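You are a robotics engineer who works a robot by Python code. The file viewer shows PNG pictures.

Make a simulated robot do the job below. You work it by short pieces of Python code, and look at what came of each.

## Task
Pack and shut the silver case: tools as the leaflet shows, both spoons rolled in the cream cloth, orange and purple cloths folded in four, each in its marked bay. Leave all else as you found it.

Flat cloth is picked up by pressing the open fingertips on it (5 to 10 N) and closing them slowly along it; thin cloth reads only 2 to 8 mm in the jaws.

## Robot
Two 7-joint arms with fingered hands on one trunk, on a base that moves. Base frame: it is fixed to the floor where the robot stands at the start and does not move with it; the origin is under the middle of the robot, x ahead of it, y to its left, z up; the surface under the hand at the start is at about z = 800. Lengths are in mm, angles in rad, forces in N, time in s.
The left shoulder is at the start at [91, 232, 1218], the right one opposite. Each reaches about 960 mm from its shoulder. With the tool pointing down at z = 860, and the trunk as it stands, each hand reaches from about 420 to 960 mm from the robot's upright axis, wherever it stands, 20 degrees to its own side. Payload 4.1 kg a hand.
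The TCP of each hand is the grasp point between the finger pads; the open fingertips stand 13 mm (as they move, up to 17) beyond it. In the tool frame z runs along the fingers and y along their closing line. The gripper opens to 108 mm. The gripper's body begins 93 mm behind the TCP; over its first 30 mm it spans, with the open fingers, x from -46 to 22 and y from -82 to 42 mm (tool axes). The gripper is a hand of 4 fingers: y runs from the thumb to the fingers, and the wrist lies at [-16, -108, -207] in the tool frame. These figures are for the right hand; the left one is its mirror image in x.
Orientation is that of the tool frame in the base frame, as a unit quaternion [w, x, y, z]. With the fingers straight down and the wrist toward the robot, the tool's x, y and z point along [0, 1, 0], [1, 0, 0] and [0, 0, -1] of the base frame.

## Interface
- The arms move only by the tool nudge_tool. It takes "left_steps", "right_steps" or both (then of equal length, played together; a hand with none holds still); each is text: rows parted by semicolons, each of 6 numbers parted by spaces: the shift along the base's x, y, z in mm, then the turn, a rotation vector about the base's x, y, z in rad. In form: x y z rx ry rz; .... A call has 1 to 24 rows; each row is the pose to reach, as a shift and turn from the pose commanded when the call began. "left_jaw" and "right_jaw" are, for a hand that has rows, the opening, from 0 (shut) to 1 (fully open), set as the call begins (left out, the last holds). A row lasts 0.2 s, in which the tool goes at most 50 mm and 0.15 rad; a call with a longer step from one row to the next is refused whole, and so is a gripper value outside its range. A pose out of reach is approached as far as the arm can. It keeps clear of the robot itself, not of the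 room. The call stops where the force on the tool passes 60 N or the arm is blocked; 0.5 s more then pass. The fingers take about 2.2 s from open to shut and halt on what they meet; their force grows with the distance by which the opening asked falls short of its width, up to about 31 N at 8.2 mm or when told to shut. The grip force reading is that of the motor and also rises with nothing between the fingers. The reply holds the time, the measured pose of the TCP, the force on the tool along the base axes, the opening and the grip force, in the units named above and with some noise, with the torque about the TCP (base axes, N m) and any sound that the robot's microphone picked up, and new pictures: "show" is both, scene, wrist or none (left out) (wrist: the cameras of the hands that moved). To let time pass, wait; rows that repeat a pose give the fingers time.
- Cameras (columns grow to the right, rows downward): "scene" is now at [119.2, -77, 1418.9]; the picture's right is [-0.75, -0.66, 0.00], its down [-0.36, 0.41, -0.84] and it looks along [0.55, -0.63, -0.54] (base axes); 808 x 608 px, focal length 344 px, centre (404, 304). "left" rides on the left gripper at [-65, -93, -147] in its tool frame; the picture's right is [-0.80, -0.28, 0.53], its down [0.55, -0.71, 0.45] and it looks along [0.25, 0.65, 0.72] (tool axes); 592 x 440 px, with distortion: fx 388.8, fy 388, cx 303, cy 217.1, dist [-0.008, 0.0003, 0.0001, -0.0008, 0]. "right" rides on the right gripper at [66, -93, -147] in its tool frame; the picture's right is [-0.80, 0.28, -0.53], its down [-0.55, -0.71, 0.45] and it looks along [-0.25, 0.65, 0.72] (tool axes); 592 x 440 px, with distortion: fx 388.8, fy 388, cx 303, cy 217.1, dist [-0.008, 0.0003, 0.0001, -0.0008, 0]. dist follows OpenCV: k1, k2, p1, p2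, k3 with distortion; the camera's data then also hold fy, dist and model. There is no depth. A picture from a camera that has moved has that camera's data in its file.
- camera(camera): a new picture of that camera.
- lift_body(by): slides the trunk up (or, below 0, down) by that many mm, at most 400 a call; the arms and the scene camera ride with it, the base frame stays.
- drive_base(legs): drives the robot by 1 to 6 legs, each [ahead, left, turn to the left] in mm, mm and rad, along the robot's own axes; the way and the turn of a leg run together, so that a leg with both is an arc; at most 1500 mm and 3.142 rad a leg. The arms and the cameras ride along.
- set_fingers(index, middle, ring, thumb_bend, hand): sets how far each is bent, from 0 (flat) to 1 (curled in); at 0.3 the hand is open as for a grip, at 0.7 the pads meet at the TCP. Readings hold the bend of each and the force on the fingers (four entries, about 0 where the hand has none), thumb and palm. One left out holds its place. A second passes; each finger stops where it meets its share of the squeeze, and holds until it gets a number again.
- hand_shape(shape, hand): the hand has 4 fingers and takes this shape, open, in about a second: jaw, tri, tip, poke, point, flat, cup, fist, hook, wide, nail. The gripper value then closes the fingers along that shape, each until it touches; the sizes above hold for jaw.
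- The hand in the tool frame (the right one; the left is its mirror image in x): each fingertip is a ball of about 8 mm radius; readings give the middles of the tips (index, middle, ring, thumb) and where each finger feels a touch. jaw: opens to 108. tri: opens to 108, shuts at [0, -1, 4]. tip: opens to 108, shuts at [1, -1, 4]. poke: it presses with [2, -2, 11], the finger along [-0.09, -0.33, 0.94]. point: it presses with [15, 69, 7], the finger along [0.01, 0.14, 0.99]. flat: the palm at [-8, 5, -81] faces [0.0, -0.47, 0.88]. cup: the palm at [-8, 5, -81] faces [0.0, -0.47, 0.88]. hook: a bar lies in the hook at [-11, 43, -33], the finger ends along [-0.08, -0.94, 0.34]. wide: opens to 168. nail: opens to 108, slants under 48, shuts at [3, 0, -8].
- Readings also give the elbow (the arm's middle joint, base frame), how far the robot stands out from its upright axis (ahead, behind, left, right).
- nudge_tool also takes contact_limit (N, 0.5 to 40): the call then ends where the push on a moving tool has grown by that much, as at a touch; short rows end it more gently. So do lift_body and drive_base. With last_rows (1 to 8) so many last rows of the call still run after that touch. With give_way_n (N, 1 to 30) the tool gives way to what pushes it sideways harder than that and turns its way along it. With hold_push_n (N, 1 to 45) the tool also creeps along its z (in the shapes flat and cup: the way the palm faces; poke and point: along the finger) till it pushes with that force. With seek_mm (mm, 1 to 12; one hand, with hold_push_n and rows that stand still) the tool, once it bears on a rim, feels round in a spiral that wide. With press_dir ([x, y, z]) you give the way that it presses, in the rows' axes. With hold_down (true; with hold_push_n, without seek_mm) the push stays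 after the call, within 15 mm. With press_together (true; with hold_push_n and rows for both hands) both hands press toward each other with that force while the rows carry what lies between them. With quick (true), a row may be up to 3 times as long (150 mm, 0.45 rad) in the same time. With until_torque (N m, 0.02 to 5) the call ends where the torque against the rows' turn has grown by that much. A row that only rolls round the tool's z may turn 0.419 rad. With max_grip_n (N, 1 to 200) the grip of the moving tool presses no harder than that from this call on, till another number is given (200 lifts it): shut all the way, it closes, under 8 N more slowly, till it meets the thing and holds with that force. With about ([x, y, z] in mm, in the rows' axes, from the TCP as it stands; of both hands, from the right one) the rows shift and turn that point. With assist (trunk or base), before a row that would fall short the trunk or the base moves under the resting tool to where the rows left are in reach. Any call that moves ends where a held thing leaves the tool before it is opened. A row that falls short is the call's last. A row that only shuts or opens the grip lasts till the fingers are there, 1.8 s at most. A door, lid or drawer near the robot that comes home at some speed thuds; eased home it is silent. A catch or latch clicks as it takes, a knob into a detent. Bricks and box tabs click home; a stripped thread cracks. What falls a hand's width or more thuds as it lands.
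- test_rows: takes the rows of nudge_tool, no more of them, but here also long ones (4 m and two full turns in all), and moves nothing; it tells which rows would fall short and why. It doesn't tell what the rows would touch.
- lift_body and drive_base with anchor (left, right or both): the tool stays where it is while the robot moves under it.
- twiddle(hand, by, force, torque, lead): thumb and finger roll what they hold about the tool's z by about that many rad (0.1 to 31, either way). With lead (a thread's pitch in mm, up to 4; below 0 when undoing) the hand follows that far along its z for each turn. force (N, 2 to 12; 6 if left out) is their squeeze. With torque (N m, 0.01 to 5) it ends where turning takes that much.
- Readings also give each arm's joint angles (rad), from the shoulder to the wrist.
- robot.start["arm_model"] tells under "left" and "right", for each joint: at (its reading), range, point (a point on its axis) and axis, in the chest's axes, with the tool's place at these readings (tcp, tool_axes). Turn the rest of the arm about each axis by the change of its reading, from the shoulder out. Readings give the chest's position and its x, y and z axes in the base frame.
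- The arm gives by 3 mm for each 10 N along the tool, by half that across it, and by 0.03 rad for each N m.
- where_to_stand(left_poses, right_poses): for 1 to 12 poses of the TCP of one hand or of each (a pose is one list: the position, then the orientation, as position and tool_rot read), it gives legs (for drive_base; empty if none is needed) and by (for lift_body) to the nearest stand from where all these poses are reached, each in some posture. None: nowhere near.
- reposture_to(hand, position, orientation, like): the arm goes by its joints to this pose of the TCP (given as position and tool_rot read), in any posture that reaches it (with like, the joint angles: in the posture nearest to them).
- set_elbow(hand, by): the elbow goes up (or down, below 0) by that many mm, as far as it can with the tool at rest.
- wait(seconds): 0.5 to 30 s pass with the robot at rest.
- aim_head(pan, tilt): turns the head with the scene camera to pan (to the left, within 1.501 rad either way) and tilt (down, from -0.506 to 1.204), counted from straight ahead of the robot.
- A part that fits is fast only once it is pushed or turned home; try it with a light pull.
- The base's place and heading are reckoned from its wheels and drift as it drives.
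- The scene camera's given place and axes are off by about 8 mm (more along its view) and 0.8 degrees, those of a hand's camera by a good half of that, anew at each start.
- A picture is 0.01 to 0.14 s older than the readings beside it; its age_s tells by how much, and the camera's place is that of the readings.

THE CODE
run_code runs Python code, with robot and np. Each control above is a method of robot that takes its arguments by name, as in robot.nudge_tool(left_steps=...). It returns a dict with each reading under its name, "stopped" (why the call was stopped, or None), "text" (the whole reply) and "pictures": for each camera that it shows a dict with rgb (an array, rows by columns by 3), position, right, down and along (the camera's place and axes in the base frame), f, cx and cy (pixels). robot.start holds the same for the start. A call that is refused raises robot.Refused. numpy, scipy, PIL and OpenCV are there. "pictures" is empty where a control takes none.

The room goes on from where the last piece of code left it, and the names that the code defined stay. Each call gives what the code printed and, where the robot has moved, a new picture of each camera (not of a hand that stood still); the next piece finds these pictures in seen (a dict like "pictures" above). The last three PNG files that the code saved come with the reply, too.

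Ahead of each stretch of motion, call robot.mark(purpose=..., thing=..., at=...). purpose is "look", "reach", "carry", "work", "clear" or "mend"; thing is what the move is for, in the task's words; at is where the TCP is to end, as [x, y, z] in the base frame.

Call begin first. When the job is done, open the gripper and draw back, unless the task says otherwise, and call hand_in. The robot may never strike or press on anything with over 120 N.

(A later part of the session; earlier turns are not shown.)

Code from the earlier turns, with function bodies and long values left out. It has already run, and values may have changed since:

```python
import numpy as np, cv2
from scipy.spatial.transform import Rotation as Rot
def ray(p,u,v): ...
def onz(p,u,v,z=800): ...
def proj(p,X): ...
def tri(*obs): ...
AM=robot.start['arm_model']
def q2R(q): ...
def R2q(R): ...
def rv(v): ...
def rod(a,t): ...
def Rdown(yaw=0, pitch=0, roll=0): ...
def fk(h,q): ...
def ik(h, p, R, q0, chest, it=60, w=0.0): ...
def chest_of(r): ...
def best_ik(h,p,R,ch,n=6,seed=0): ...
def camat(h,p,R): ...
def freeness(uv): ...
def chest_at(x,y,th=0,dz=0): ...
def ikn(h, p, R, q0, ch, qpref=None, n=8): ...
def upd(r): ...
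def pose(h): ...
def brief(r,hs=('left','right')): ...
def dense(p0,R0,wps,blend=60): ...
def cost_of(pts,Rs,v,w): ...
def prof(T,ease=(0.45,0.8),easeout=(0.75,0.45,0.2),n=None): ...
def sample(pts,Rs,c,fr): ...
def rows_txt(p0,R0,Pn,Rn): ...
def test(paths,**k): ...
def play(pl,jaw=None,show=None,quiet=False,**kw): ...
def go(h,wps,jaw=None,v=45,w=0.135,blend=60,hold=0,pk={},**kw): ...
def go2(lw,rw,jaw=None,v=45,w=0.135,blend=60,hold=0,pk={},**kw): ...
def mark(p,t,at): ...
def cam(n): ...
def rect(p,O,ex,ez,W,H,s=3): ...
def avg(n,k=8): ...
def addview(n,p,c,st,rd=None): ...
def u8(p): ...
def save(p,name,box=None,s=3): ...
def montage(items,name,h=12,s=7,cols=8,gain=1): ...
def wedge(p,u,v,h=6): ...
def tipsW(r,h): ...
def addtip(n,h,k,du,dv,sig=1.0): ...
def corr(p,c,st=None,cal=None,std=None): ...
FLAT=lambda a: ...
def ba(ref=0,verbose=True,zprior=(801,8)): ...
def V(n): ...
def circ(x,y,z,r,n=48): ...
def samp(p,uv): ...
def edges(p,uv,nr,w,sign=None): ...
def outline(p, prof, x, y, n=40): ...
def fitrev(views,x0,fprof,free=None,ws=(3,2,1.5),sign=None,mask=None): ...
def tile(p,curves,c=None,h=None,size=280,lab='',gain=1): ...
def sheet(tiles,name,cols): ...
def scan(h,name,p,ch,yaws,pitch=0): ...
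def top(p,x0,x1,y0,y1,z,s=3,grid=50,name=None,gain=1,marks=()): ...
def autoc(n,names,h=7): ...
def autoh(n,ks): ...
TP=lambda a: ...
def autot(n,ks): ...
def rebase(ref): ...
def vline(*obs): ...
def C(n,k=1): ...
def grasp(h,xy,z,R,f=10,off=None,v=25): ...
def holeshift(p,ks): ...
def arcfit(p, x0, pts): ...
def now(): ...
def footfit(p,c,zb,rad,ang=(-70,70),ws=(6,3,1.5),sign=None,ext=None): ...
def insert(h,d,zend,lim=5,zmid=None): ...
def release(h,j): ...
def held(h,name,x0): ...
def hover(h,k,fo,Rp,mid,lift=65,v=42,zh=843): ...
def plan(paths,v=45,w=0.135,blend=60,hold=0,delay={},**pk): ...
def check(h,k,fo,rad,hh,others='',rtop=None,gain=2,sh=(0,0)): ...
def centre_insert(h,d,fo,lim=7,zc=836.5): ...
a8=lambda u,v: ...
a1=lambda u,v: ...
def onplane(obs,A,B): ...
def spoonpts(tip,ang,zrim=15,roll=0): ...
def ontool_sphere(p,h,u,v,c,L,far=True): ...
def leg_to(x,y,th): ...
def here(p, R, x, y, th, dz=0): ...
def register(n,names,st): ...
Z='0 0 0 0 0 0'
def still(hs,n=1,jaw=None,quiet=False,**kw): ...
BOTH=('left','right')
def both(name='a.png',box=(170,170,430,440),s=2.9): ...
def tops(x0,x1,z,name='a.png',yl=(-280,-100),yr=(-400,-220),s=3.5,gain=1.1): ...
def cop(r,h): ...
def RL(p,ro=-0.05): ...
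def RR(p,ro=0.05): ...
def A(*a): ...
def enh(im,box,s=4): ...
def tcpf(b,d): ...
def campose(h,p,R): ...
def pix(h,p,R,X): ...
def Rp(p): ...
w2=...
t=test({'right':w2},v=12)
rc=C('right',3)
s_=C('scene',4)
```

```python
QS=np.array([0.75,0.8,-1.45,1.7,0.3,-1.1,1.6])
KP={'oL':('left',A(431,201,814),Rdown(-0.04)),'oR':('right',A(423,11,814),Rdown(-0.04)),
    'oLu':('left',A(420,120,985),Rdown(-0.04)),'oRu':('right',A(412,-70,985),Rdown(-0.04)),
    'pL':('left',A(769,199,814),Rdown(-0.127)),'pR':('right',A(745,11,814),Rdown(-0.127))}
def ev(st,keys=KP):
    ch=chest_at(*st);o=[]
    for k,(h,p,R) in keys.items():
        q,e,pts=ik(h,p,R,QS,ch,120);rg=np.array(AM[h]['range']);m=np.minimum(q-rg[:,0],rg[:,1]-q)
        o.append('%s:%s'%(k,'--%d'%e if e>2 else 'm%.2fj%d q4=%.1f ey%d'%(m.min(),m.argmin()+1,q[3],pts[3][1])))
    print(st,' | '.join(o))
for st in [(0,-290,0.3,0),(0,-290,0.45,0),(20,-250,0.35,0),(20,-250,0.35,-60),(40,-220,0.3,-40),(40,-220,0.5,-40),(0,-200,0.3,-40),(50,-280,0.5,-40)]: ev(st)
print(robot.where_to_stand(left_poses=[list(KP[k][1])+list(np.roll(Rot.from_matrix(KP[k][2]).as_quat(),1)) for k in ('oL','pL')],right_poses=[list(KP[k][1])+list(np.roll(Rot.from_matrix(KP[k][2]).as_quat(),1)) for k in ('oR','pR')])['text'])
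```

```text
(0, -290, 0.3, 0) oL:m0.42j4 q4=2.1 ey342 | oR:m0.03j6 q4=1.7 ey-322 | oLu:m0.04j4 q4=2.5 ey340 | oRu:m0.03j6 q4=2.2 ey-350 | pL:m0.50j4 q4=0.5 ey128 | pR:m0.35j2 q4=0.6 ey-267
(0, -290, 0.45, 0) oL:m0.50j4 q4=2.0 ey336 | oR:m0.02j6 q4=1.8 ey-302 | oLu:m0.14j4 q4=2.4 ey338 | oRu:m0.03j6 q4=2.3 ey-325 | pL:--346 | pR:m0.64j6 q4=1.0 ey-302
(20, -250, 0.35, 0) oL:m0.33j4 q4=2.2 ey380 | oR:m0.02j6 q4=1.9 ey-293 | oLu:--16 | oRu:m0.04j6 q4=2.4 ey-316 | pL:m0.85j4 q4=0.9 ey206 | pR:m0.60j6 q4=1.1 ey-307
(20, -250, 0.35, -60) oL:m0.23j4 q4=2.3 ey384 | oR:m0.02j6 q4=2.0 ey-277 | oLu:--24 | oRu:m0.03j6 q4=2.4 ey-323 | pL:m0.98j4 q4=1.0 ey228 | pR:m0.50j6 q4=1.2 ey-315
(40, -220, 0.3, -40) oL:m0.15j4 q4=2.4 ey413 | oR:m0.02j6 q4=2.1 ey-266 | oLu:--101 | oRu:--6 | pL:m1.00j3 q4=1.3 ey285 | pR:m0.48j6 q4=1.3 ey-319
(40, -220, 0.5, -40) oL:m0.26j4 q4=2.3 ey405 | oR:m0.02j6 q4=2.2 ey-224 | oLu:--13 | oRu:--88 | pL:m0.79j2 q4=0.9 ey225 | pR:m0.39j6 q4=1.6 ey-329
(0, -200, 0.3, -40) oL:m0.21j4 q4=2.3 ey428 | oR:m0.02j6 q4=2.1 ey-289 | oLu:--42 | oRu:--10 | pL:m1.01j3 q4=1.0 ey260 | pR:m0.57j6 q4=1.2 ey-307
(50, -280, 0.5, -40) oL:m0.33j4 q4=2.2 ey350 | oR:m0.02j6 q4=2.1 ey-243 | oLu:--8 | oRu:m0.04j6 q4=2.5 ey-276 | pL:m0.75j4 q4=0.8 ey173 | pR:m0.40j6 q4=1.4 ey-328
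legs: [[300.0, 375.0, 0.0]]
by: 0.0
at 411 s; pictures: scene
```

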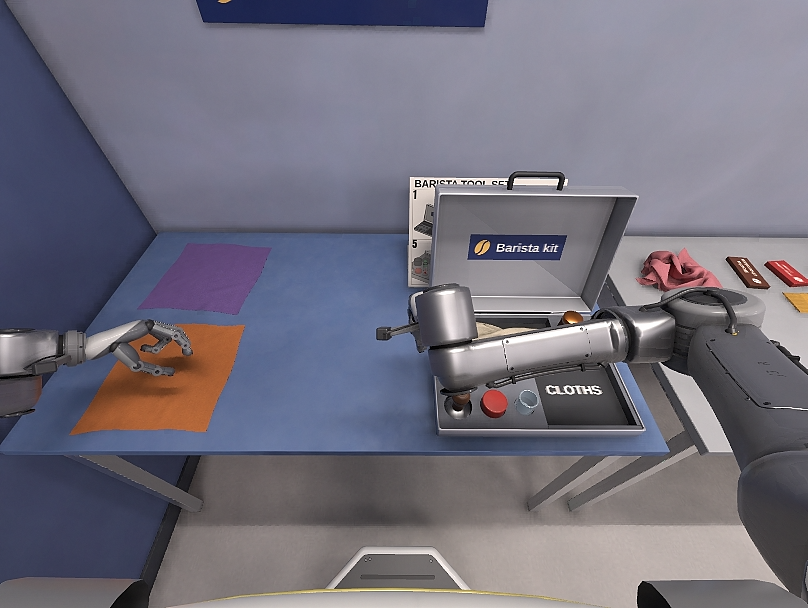

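```python
Ro=Rdown(-0.045,0.0,-0.02)
w=[(A(420,-2,870),Ro,20),(A(422,-4,824),Ro)]
t=test({'left':w+[(A(422,-4,814),Ro),(A(420,-335,814),Rdown(-0.06,0,-0.02))]})
if 'every row' in t['text']:
    mark('reach','orange cloth',(422,-4,814))
    r=go('left',w,jaw=0.85)
    print(r['left_fingertips'])
    top(C('scene',4),240,620,-120,300,802,2.5,grid=20,name='a.png')
```

```text
17 rows; every row is in reach
t 413.7 stopped None {}
  left [422.4, -5.9, 822.8] [0.007, 0.723, 0.691, -0.009] F [-0.4, 0.4, 0.0] gap 93.6 grip 0.2 ff [0.0, 0.1, 0.0, 0.0, 0.0, 0.0] 
     q [0.557, 1.344, -1.414, 1.805, 0.079, -0.52, 1.646] elb [92.7, 172.4, 1237.1]
  >> left joints allow a turn about the tool's z of: [5.934, -2.269]
[[-9.6, 53.8, 5.1], [8.6, 52.7, 4.0], [26.2, -7.3, -61.0], [5.8, -53.7, 3.4]]
at 414 s; pictures: scene, left, a.png
```

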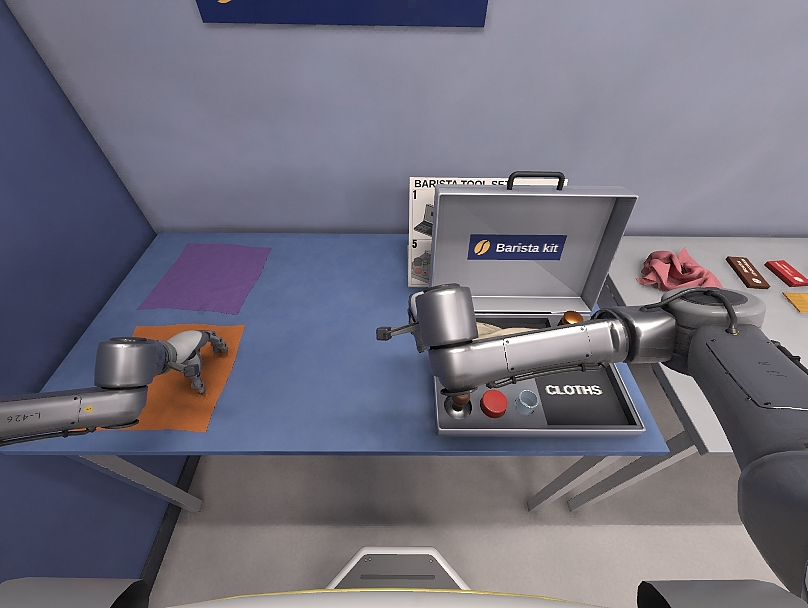

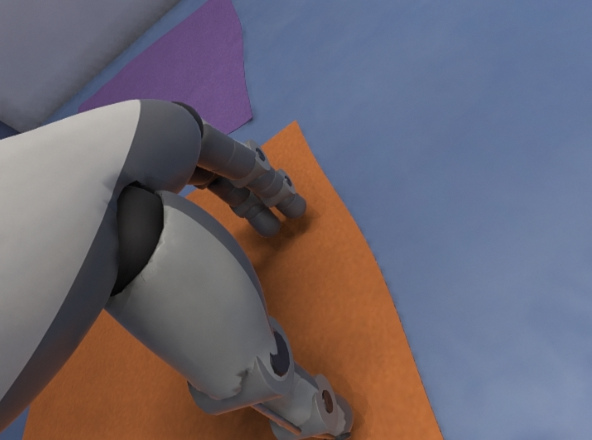

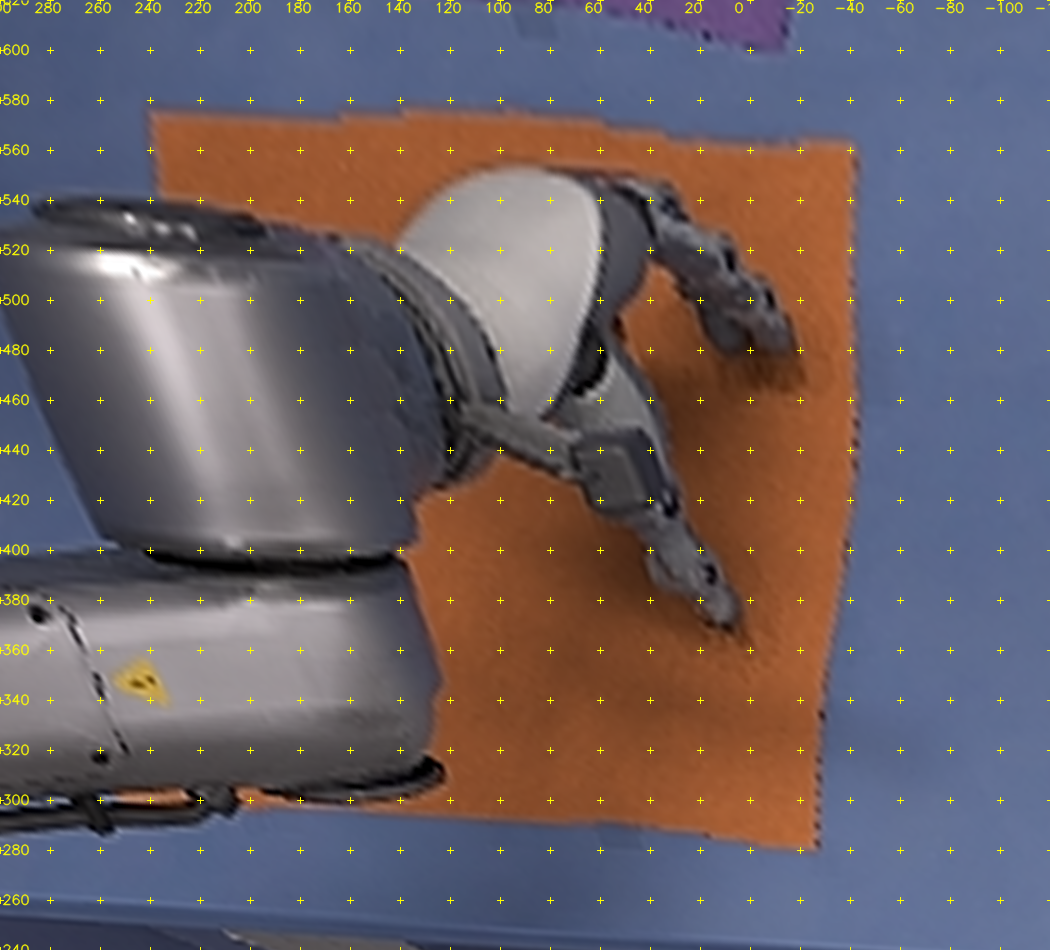

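```python
r=go('left',[(A(423,-12,817),Ro)],quiet=True)
r=still(('left',),5,hold_push_n=6)
print(r['left_wrist_torque'],r.get('left_mean force'),cop(r,'left'))
```

```text
t 415.5 stopped None {}
  left [424.7, -12.6, 814.1] [0.01, 0.723, 0.691, -0.004] F [-1.0, 0.4, 6.2] gap 92.8 grip 0.1 ff [0.0, 0.0, 0.0, 0.0, 0.1, 0.0] 
     q [0.536, 1.309, -1.396, 1.778, 0.051, -0.527, 1.653] elb [93.5, 170.5, 1219.5]
  >> left joints allow a turn about the tool's z of: [5.934, -2.269]
   tips [[-9.6, 53.8, 5.1], [8.6, 52.7, 4.0], [26.2, -7.3, -61.0], [5.8, -53.7, 3.4]]
[0.06, -0.3, 0.02] [0.27, 0.14, 2.18] (array([50.3,  8.9]), array([-1. ,  0.4,  6.2]))
at 416 s; pictures: scene, left
```

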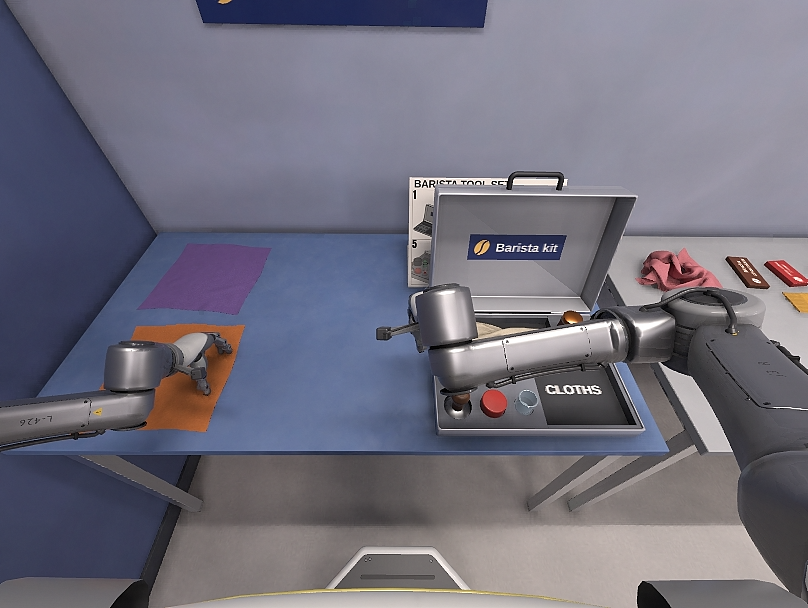

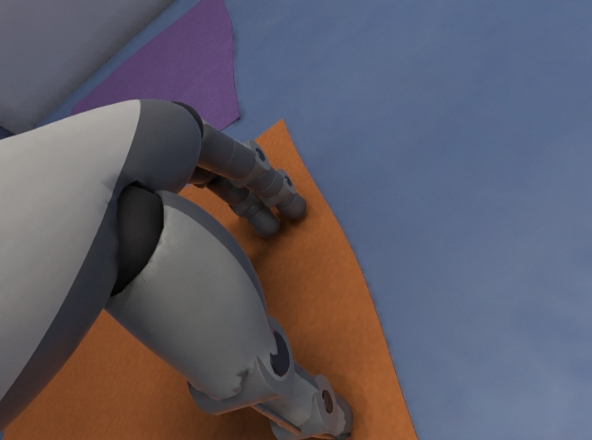

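```python
mark('carry','orange cloth: slide it to the free middle of the table',(424,-338,814))
r=upd(robot.nudge_tool(left_steps='0 -1 0 0 -0.012 0; 0 -5 0 0 -0.018 0; 0 -12 0 0 -0.018 0',hold_push_n=6))
print(r['left_position'],r['left_wrist_torque'],cop(r,'left'))
c=cop(r,'left')[0][0]
if abs(c)<42:
    ys=np.cumsum([10,18]+[25]*10+[18,12,6]);
    r=upd(robot.nudge_tool(left_steps='; '.join('0 %.1f 0 0 0 %.4f'%(-y,-0.012*y/ys[-1]) for y in ys),hold_push_n=6));brief(r,('left',));print(cop(r,'left'))
top(C('scene',4),240,620,-420,100,802,2.3,grid=20,name='a.png')
```

```text
[423.9, -22.5, 813.2] [0.12, 0.24, -0.07] (array([-27.3,   9.4]), array([0.7, 2.9, 9.1]))
t 420.0 stopped None {}
  left [423.2, -337.7, 812.2] [0.012, 0.726, 0.687, 0.001] F [0.1, 2.0, 5.3] gap 82.3 grip 1.0 ff [0.1, 0.0, 0.0, 0.1, 2.7, 0.1] 
     q [0.675, 0.672, -1.384, 1.854, 0.098, -1.251, 1.59] elb [197.6, -1.9, 1082.0]
  >> left joints allow a turn about the tool's z of: [4.014, -1.047]
(array([-11.5,  -0.8]), array([0.1, 2. , 5.3]))
at 420 s; pictures: scene, left, a.png
```

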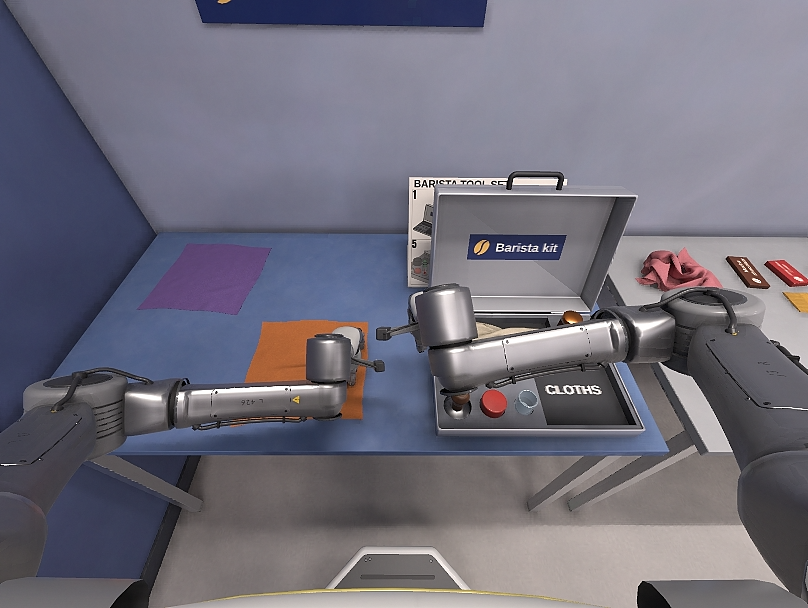

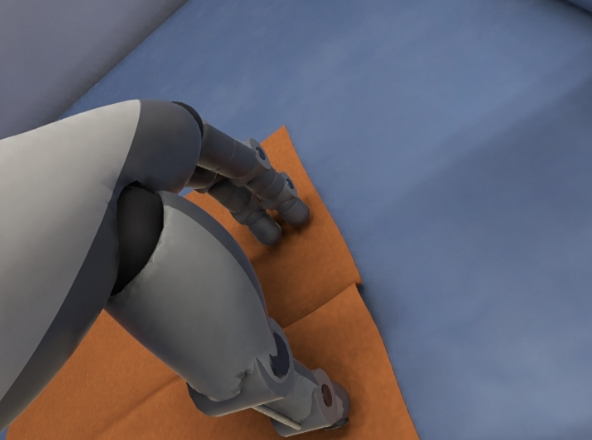

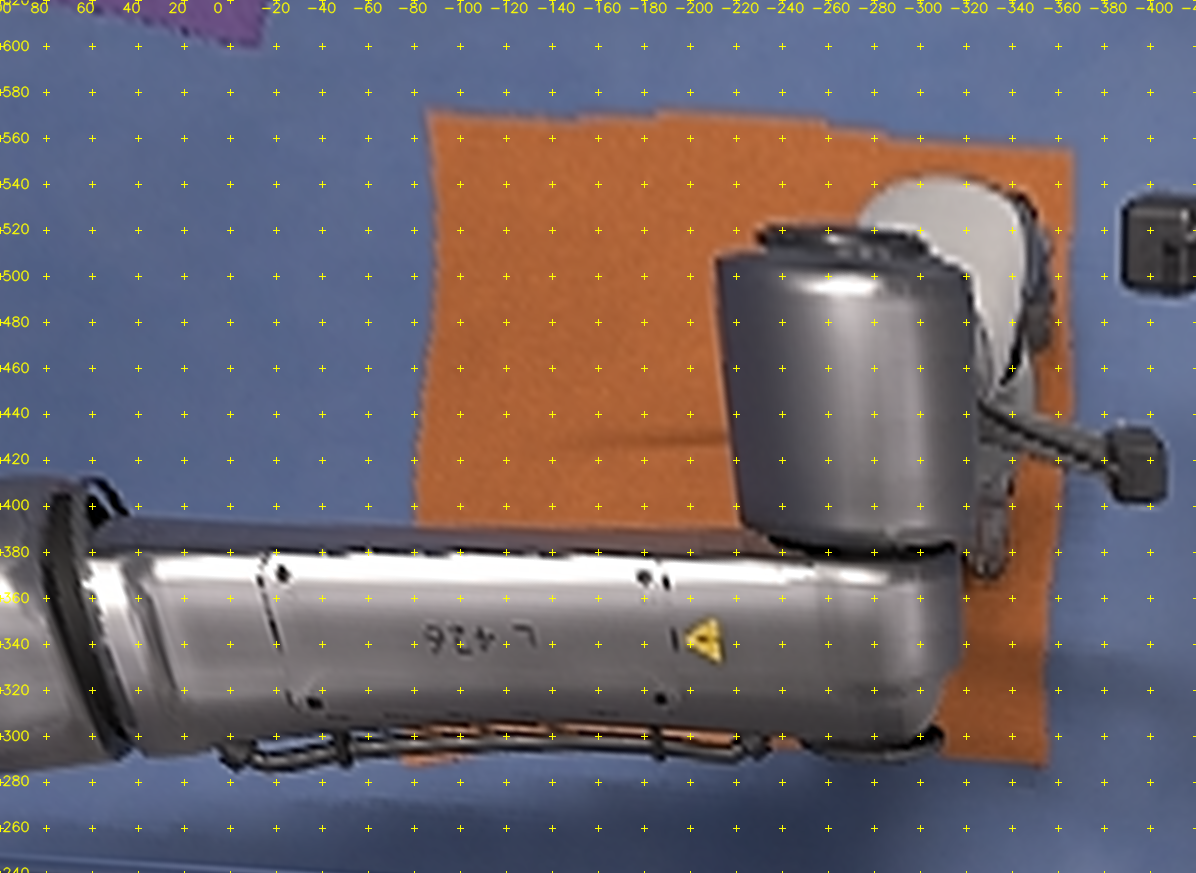

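```python
def RL(p,ro=-0.02,y=-0.04): return Rdown(y,p,ro)
def RR(p,ro=0.02,y=-0.04): return Rdown(y,p,ro)
lw=[(A(424,-332,850),RL(0),20),(A(430,-135,858),RL(0),25),(A(430.5,-127,826),RL(0))]
rw=[(A(415,-340,880),RR(0),30),(A(424,-317,850),RR(0),15),(A(424,-317,826),RR(0))]
t=test({'left':lw,'right':rw},delay={'right':3})
if 'every row' in t['text']:
    mark('reach','orange cloth: middle line',(430,-127,814))
    r=go('left',[(A(423.5,-337,824),RL(0))],quiet=True)
    r=go2(lw,rw,jaw=(0.32,0.32),pk=dict(delay={'right':3}))
    for h in BOTH: print(r[h+'_fingertips'])
    top(C('scene',4),260,600,-400,-40,802,3,grid=20,name='a.png')
    tops(360,600,802,'b.png',yl=(-240,-60),yr=(-390,-210),s=3.5)
```

```text
11 rows; every row is in reach
t 421.0 stopped stopped in row 2 (left hand): the held thing left the tool; the commanded pose is now the measured one {}
  left [423.0, -339.9, 816.9] [0.007, 0.724, 0.689, -0.003] F [-0.4, 0.3, -0.1] gap 89.1 grip 0.1 ff [0.0, 0.0, 0.0, 0.0, 0.0, 0.1] 
     q [0.679, 0.674, -1.372, 1.871, 0.12, -1.274, 1.585] elb [197.6, 2.2, 1083.8]
  >> left joints allow a turn about the tool's z of: [4.189, -0.873]
  >> stopped in row 2 (left hand): the held thing left the tool; the commanded pose is now the measured one
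t 423.6 stopped None {}
  left [429.4, -124.1, 826.2] [0.008, 0.721, 0.693, -0.007] F [0.2, 0.4, -0.1] gap 34.8 grip 0.1 ff [0.1, 0.1, 0.0, 0.0, 0.0, 0.0] 
     q [0.529, 1.127, -1.272, 1.93, 0.159, -0.871, 1.511] elb [119.0, 136.4, 1165.1]
  right [425.2, -316.3, 827.1] [-0.006, 0.721, 0.692, 0.006] F [0.5, -0.4, -0.6] gap 33.2 grip 0.0 ff [0.0, 0.1, 0.0, 0.0, 0.0, 0.0] 
     q [0.972, 0.178, -1.571, 1.517, 0.288, -1.367, 1.768] elb [231.0, -657.3, 1097.3]
  >> left joints allow a turn about the tool's z of: [6.109, -0.698]
  >> right joints allow a turn about the tool's z of: [0.873, -2.443]
[[-10.3, 25.1, 3.9], [8.6, 25.2, 4.5], [26.6, -8.7, -58.9], [1.6, -25.1, 2.7]]
[[8.4, 24.9, 3.9], [-9.2, 25.1, 3.8], [-27.2, -7.7, -60.4], [-1.9, -25.3, 3.4]]
at 424 s; pictures: scene, right, left, a.png, b.png
```

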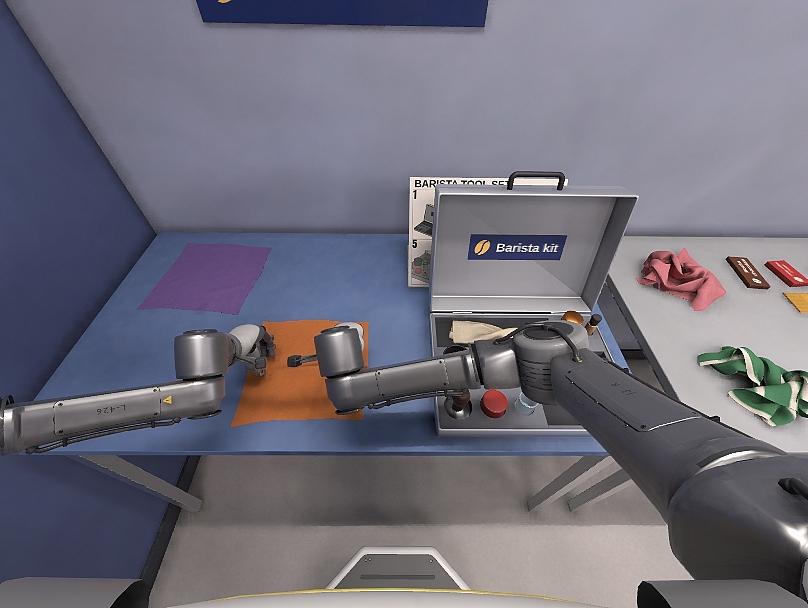

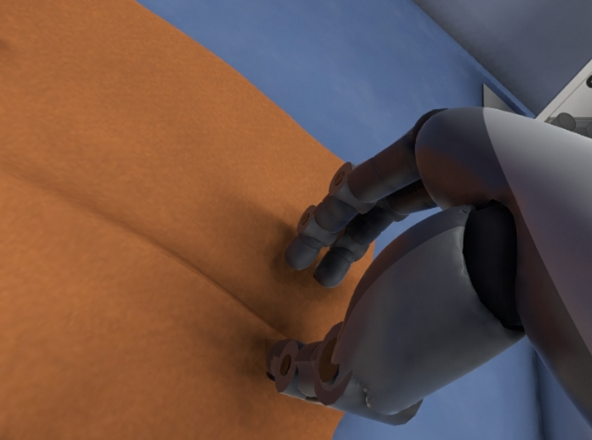

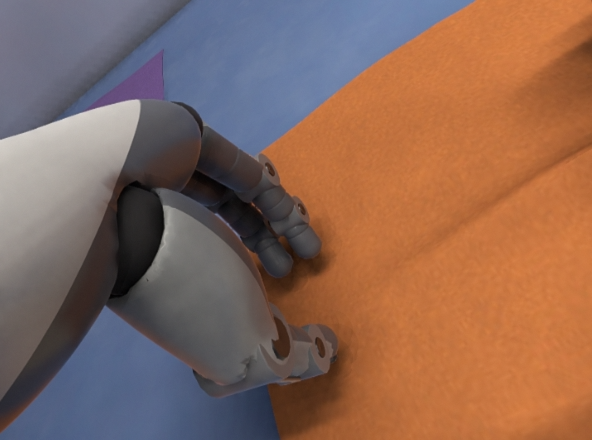

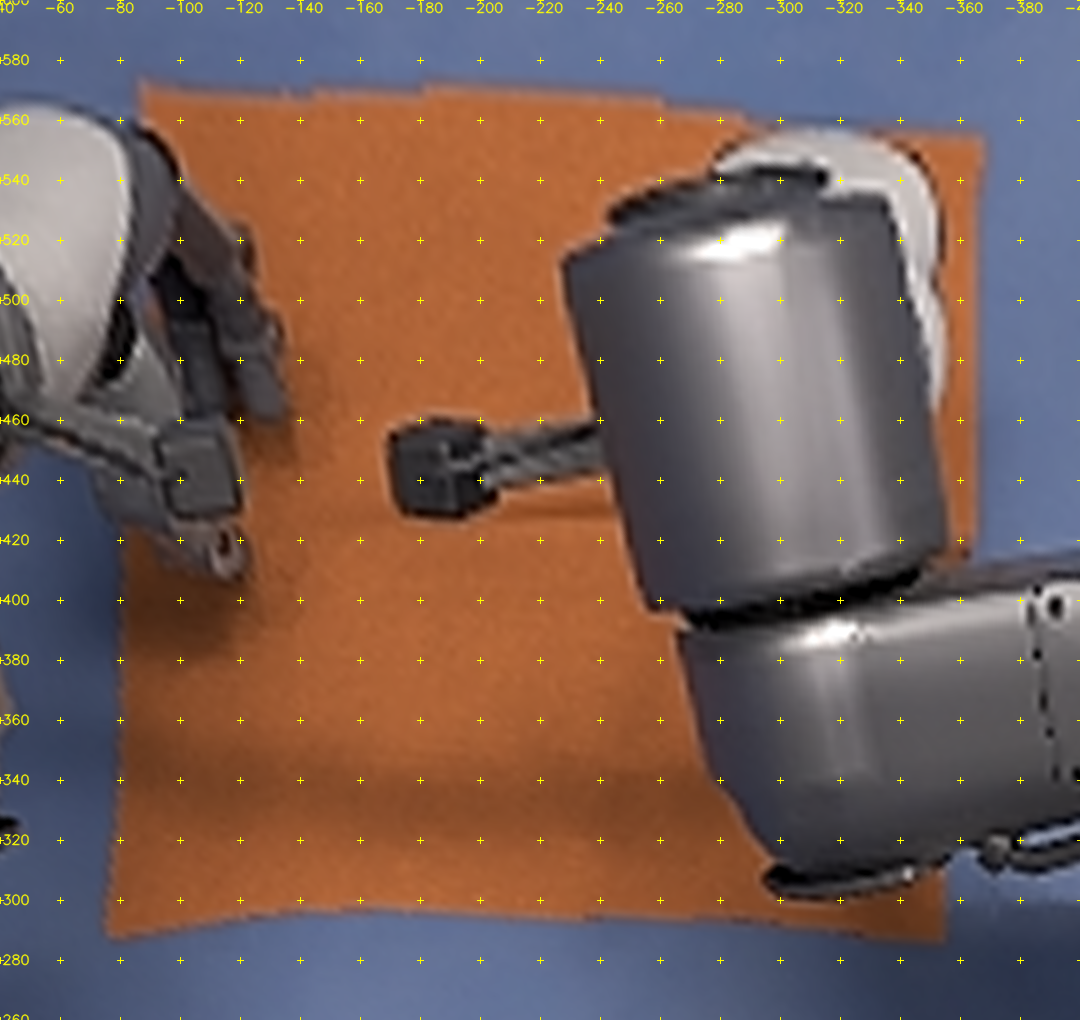

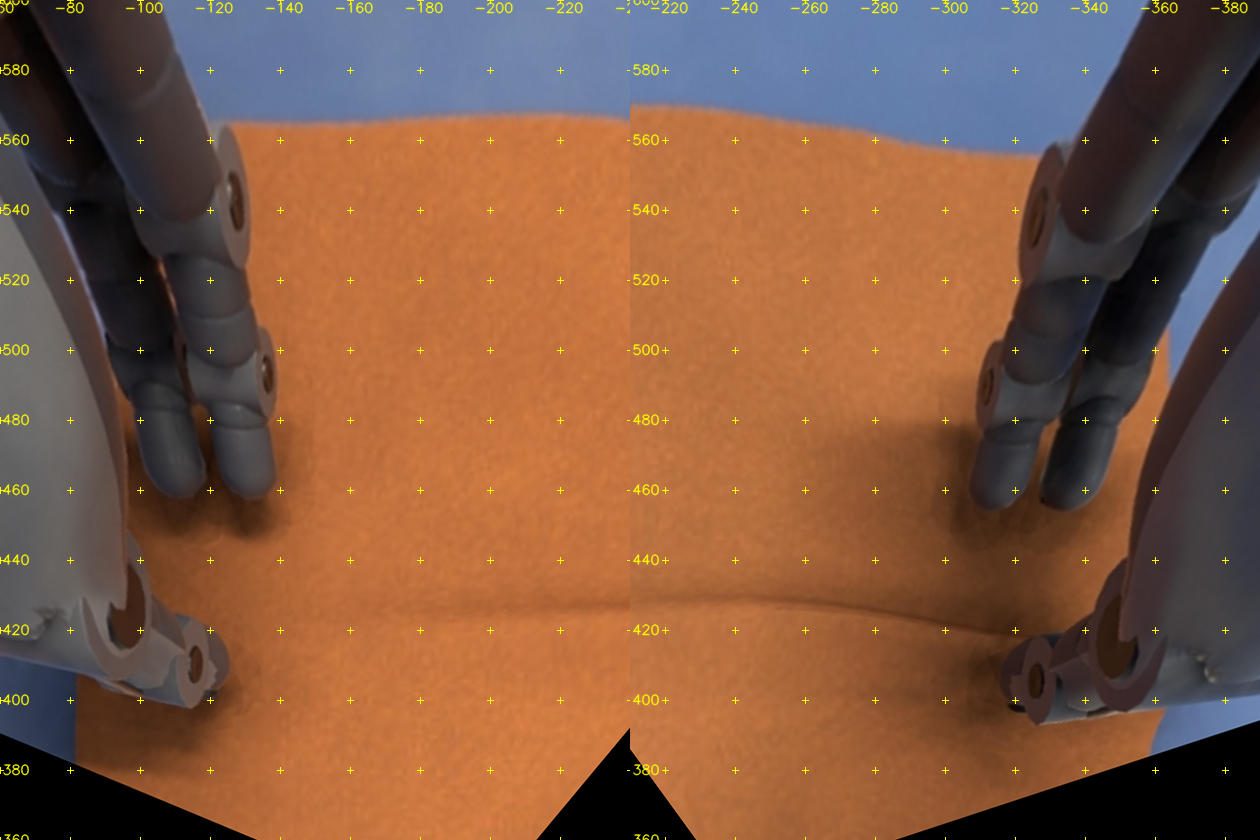

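```python
def copt(r,h):
    c,F=cop(r,h);R=pose(h)[1];d=R[:2,1]/np.linalg.norm(R[:2,1]);n=np.array([-d[1],d[0]])
    return float(c@d),float(c@n),float(F[2]),d
def press(hs,n=5,N=8):
    r=still(hs,n,hold_push_n=N,quiet=True)
    for h in hs: print(h,r[h+'_position'],np.round(copt(r,h)[:3],1),r[h+'_fingertips'])
    return r
def level(hs,r,N=8,span=25,gain=0.012,thr=0.55):
    a={}
    for h in hs:
        c,l,F,d=copt(r,h);dp=np.clip(c/span,-1,1)*gain if abs(c)>thr*span else 0
        ax=np.array([d[1],-d[0],0])*dp
        a[h+'_steps']='; '.join(['0 0 0 %.4f %.4f 0'%(ax[0],ax[1])]*3)
    r=upd(robot.nudge_tool(**a,hold_push_n=N))
    for h in hs: print(h,r[h+'_position'],np.round(copt(r,h)[:3],1),r[h+'_fingertips'])
    return r
r=go2([(A(430,-126,817),RL(0))],[(A(423,-318,817),RR(0.002))],quiet=True)
r=press(BOTH)
```

```text
left [431.6, -126.2, 811.9] [-17.5  -0.1  10.6] [[-10.3, 25.1, 3.9], [10.1, 24.3, 3.8], [26.6, -8.7, -58.9], [1.6, -25.1, 2.7]]
right [422.3, -317.8, 812.4] [-0.6 -6.2 10. ] [[8.4, 24.9, 3.9], [-9.9, 23.2, 4.4], [-27.2, -7.7, -60.4], [-2.2, -25.9, 3.1]]
at 426 s; pictures: scene, right, left
```

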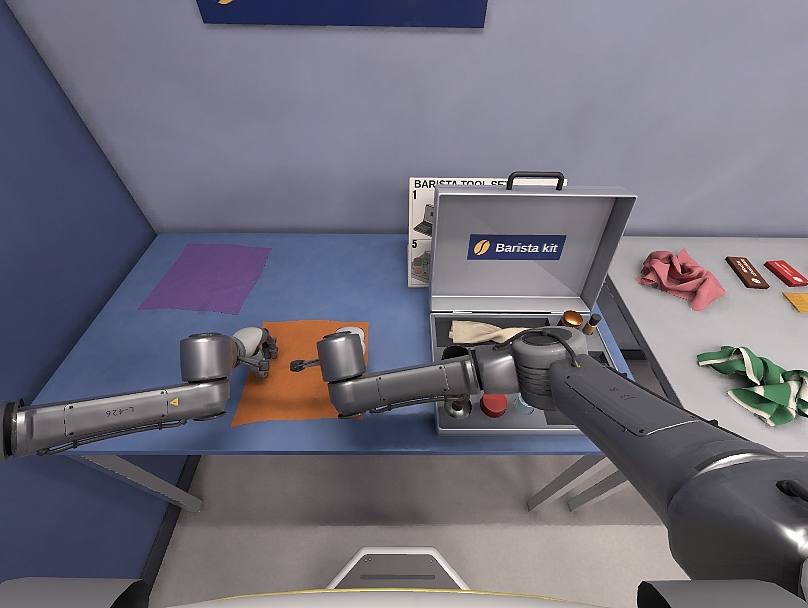

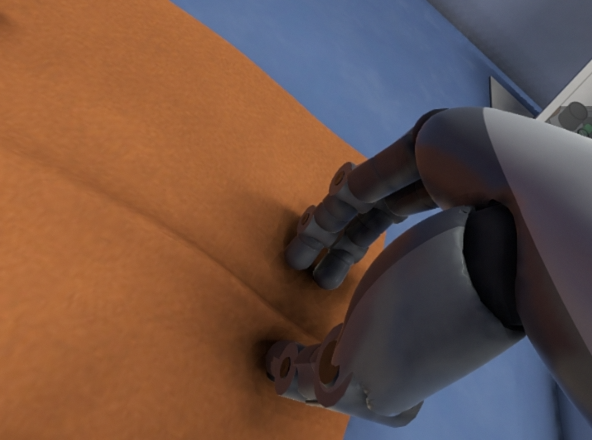

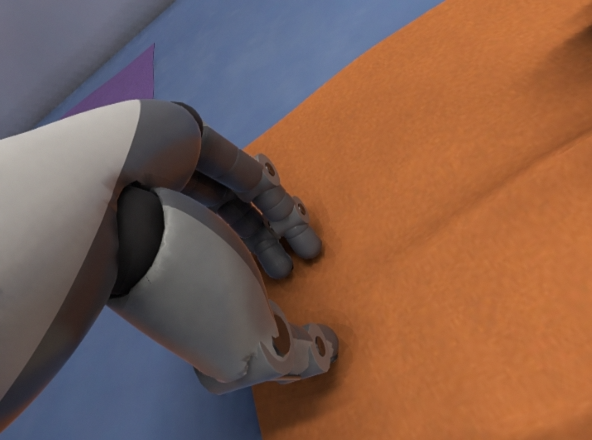

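```python
import inspect
p=C('scene',2); save(p,'a.png',None,1.6)
top(p,200,980,-560,330,802,1.2,grid=50,name='b.png')
both('c.png',box=(60,60,560,440),s=1.6)
```

```text
at 426 s; pictures: a.png, b.png, c.png
```

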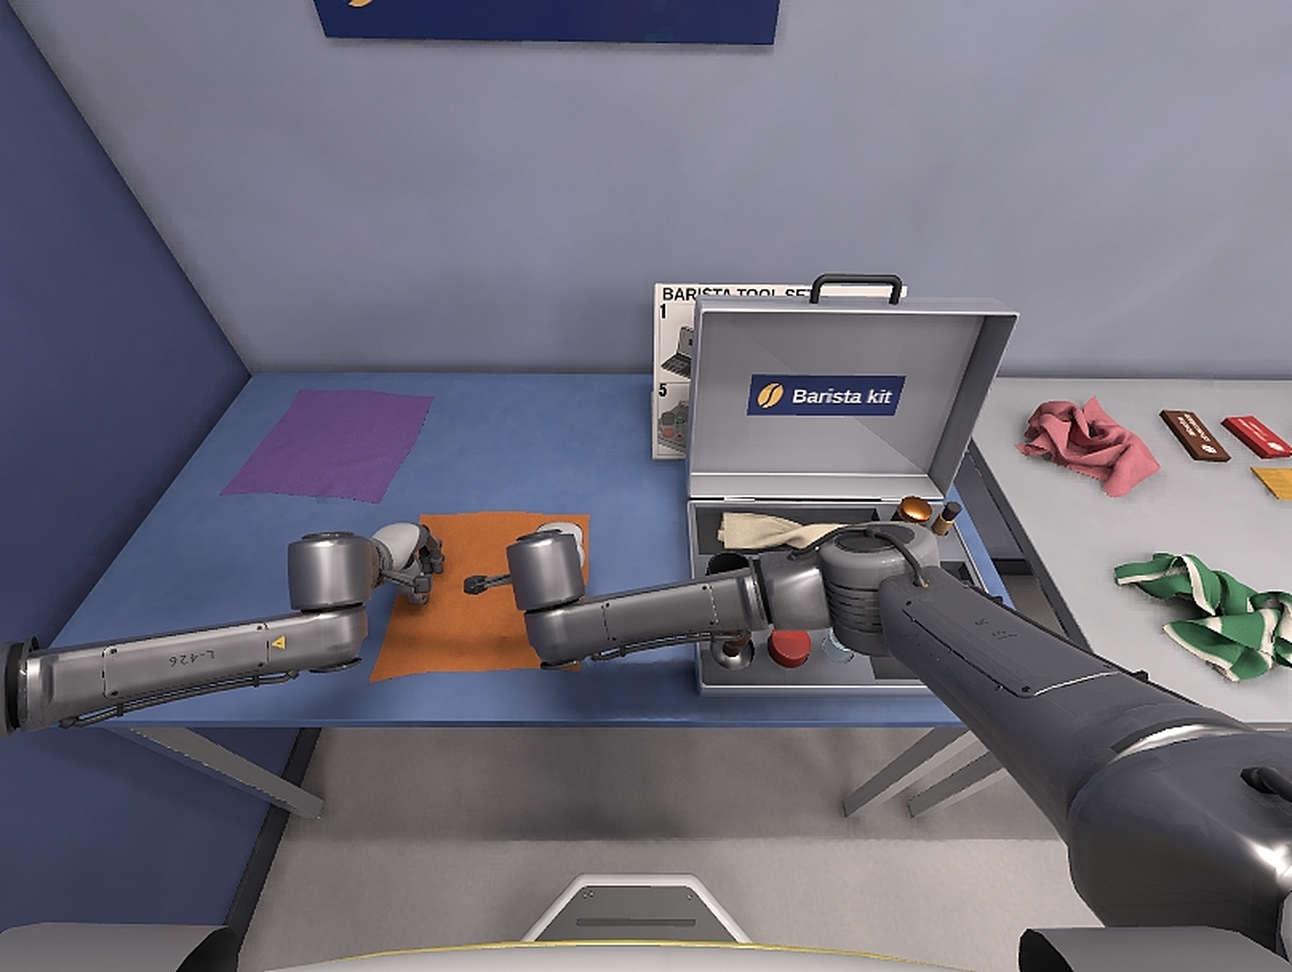

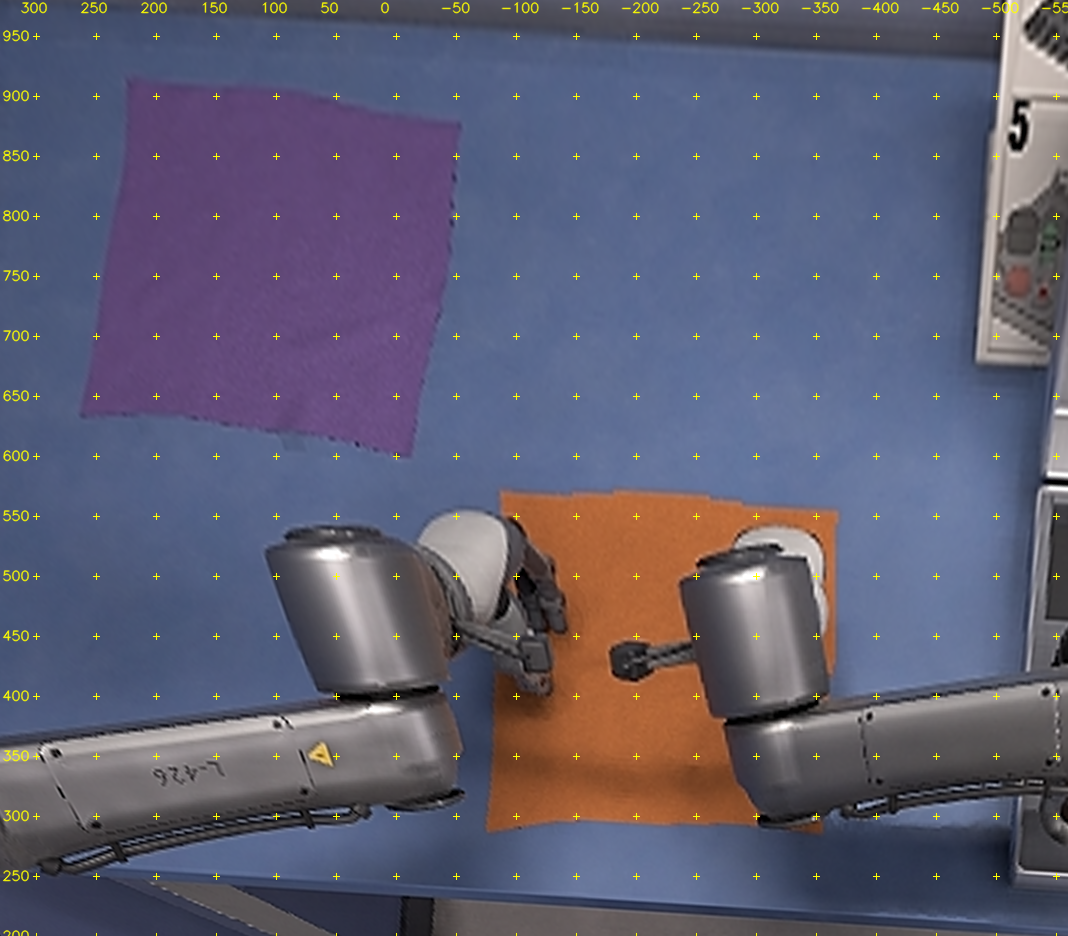

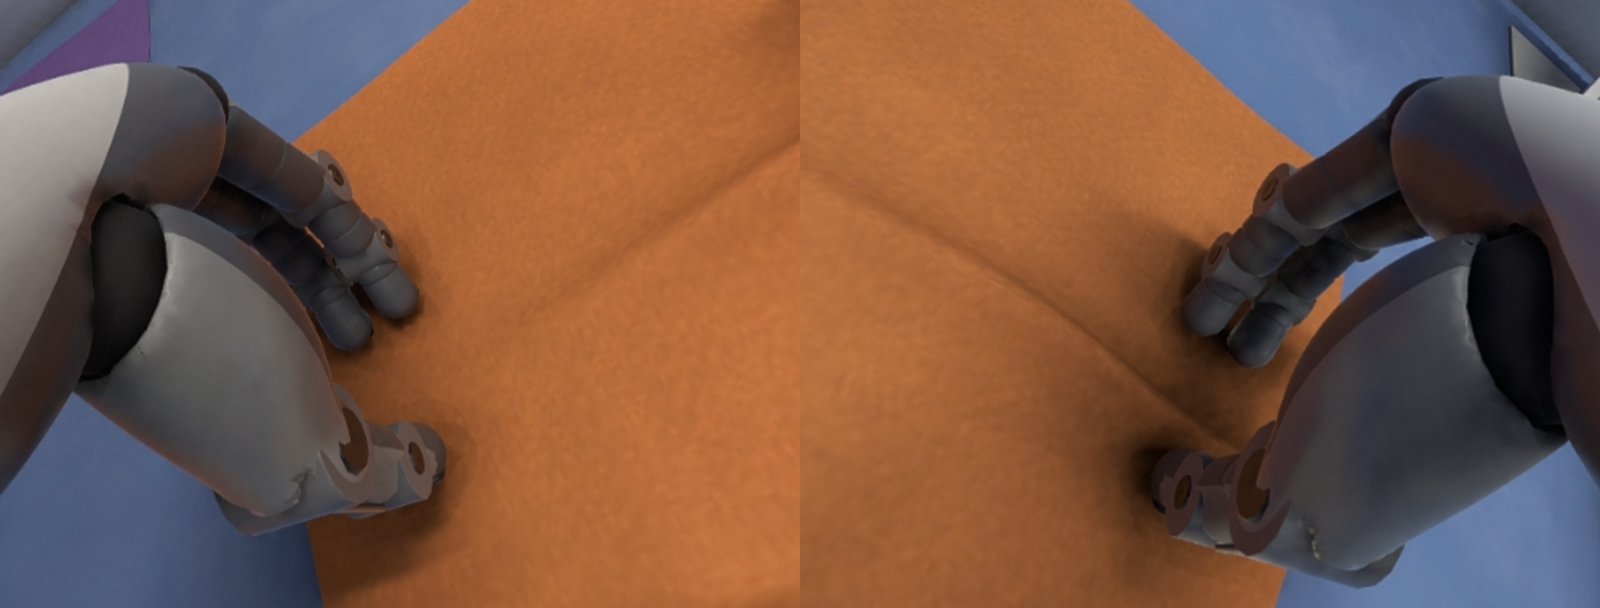

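```python
mark('reach','orange cloth',(431.6,-126.2,812))
r=upd(robot.nudge_tool(left_steps='; '.join(['0 0 0 0 0.008 0']*4),right_steps='; '.join([Z]*4),left_jaw=0.0,right_jaw=0.0,hold_push_n=7))
brief(r)
for h in BOTH: print(h,r[h+'_fingertips'],np.round(copt(r,h)[:3],1))
both('c.png',box=(60,60,560,440),s=1.6)
```

```text
t 427.1 stopped None {}
  left [431.3, -126.4, 813.7] [0.003, 0.72, 0.693, -0.012] F [-2.8, 0.2, 6.0] gap 10.3 grip 0.1 ff [0.1, 0.1, 0.1, 0.1, 4.6, 0.1] 
     q [0.525, 1.101, -1.276, 1.894, 0.164, -0.857, 1.499] elb [121.3, 134.0, 1159.3]
  right [422.0, -316.0, 812.7] [-0.006, 0.721, 0.693, 0.008] F [0.0, -0.2, 7.0] gap 8.4 grip 0.0 ff [0.0, 0.0, 0.0, 0.0, 0.5, 0.0] 
     q [0.951, 0.173, -1.581, 1.491, 0.267, -1.342, 1.772] elb [227.2, -653.3, 1090.0]
  >> left joints allow a turn about the tool's z of: [6.109, -0.698]
  >> right joints allow a turn about the tool's z of: [0.873, -2.443]
left [[-10.2, 12.2, 4.5], [9.9, 9.6, 4.3], [26.6, -8.7, -58.9], [0.3, -14.7, 4.2]] [-19.4   0.6   6. ]
right [[8.6, 7.8, 3.8], [-9.4, 7.7, 4.5], [-27.2, -7.7, -60.4], [0.3, -15.6, 3.4]] [-8.7  2.9  7. ]
at 427 s; pictures: scene, right, left, c.png
```

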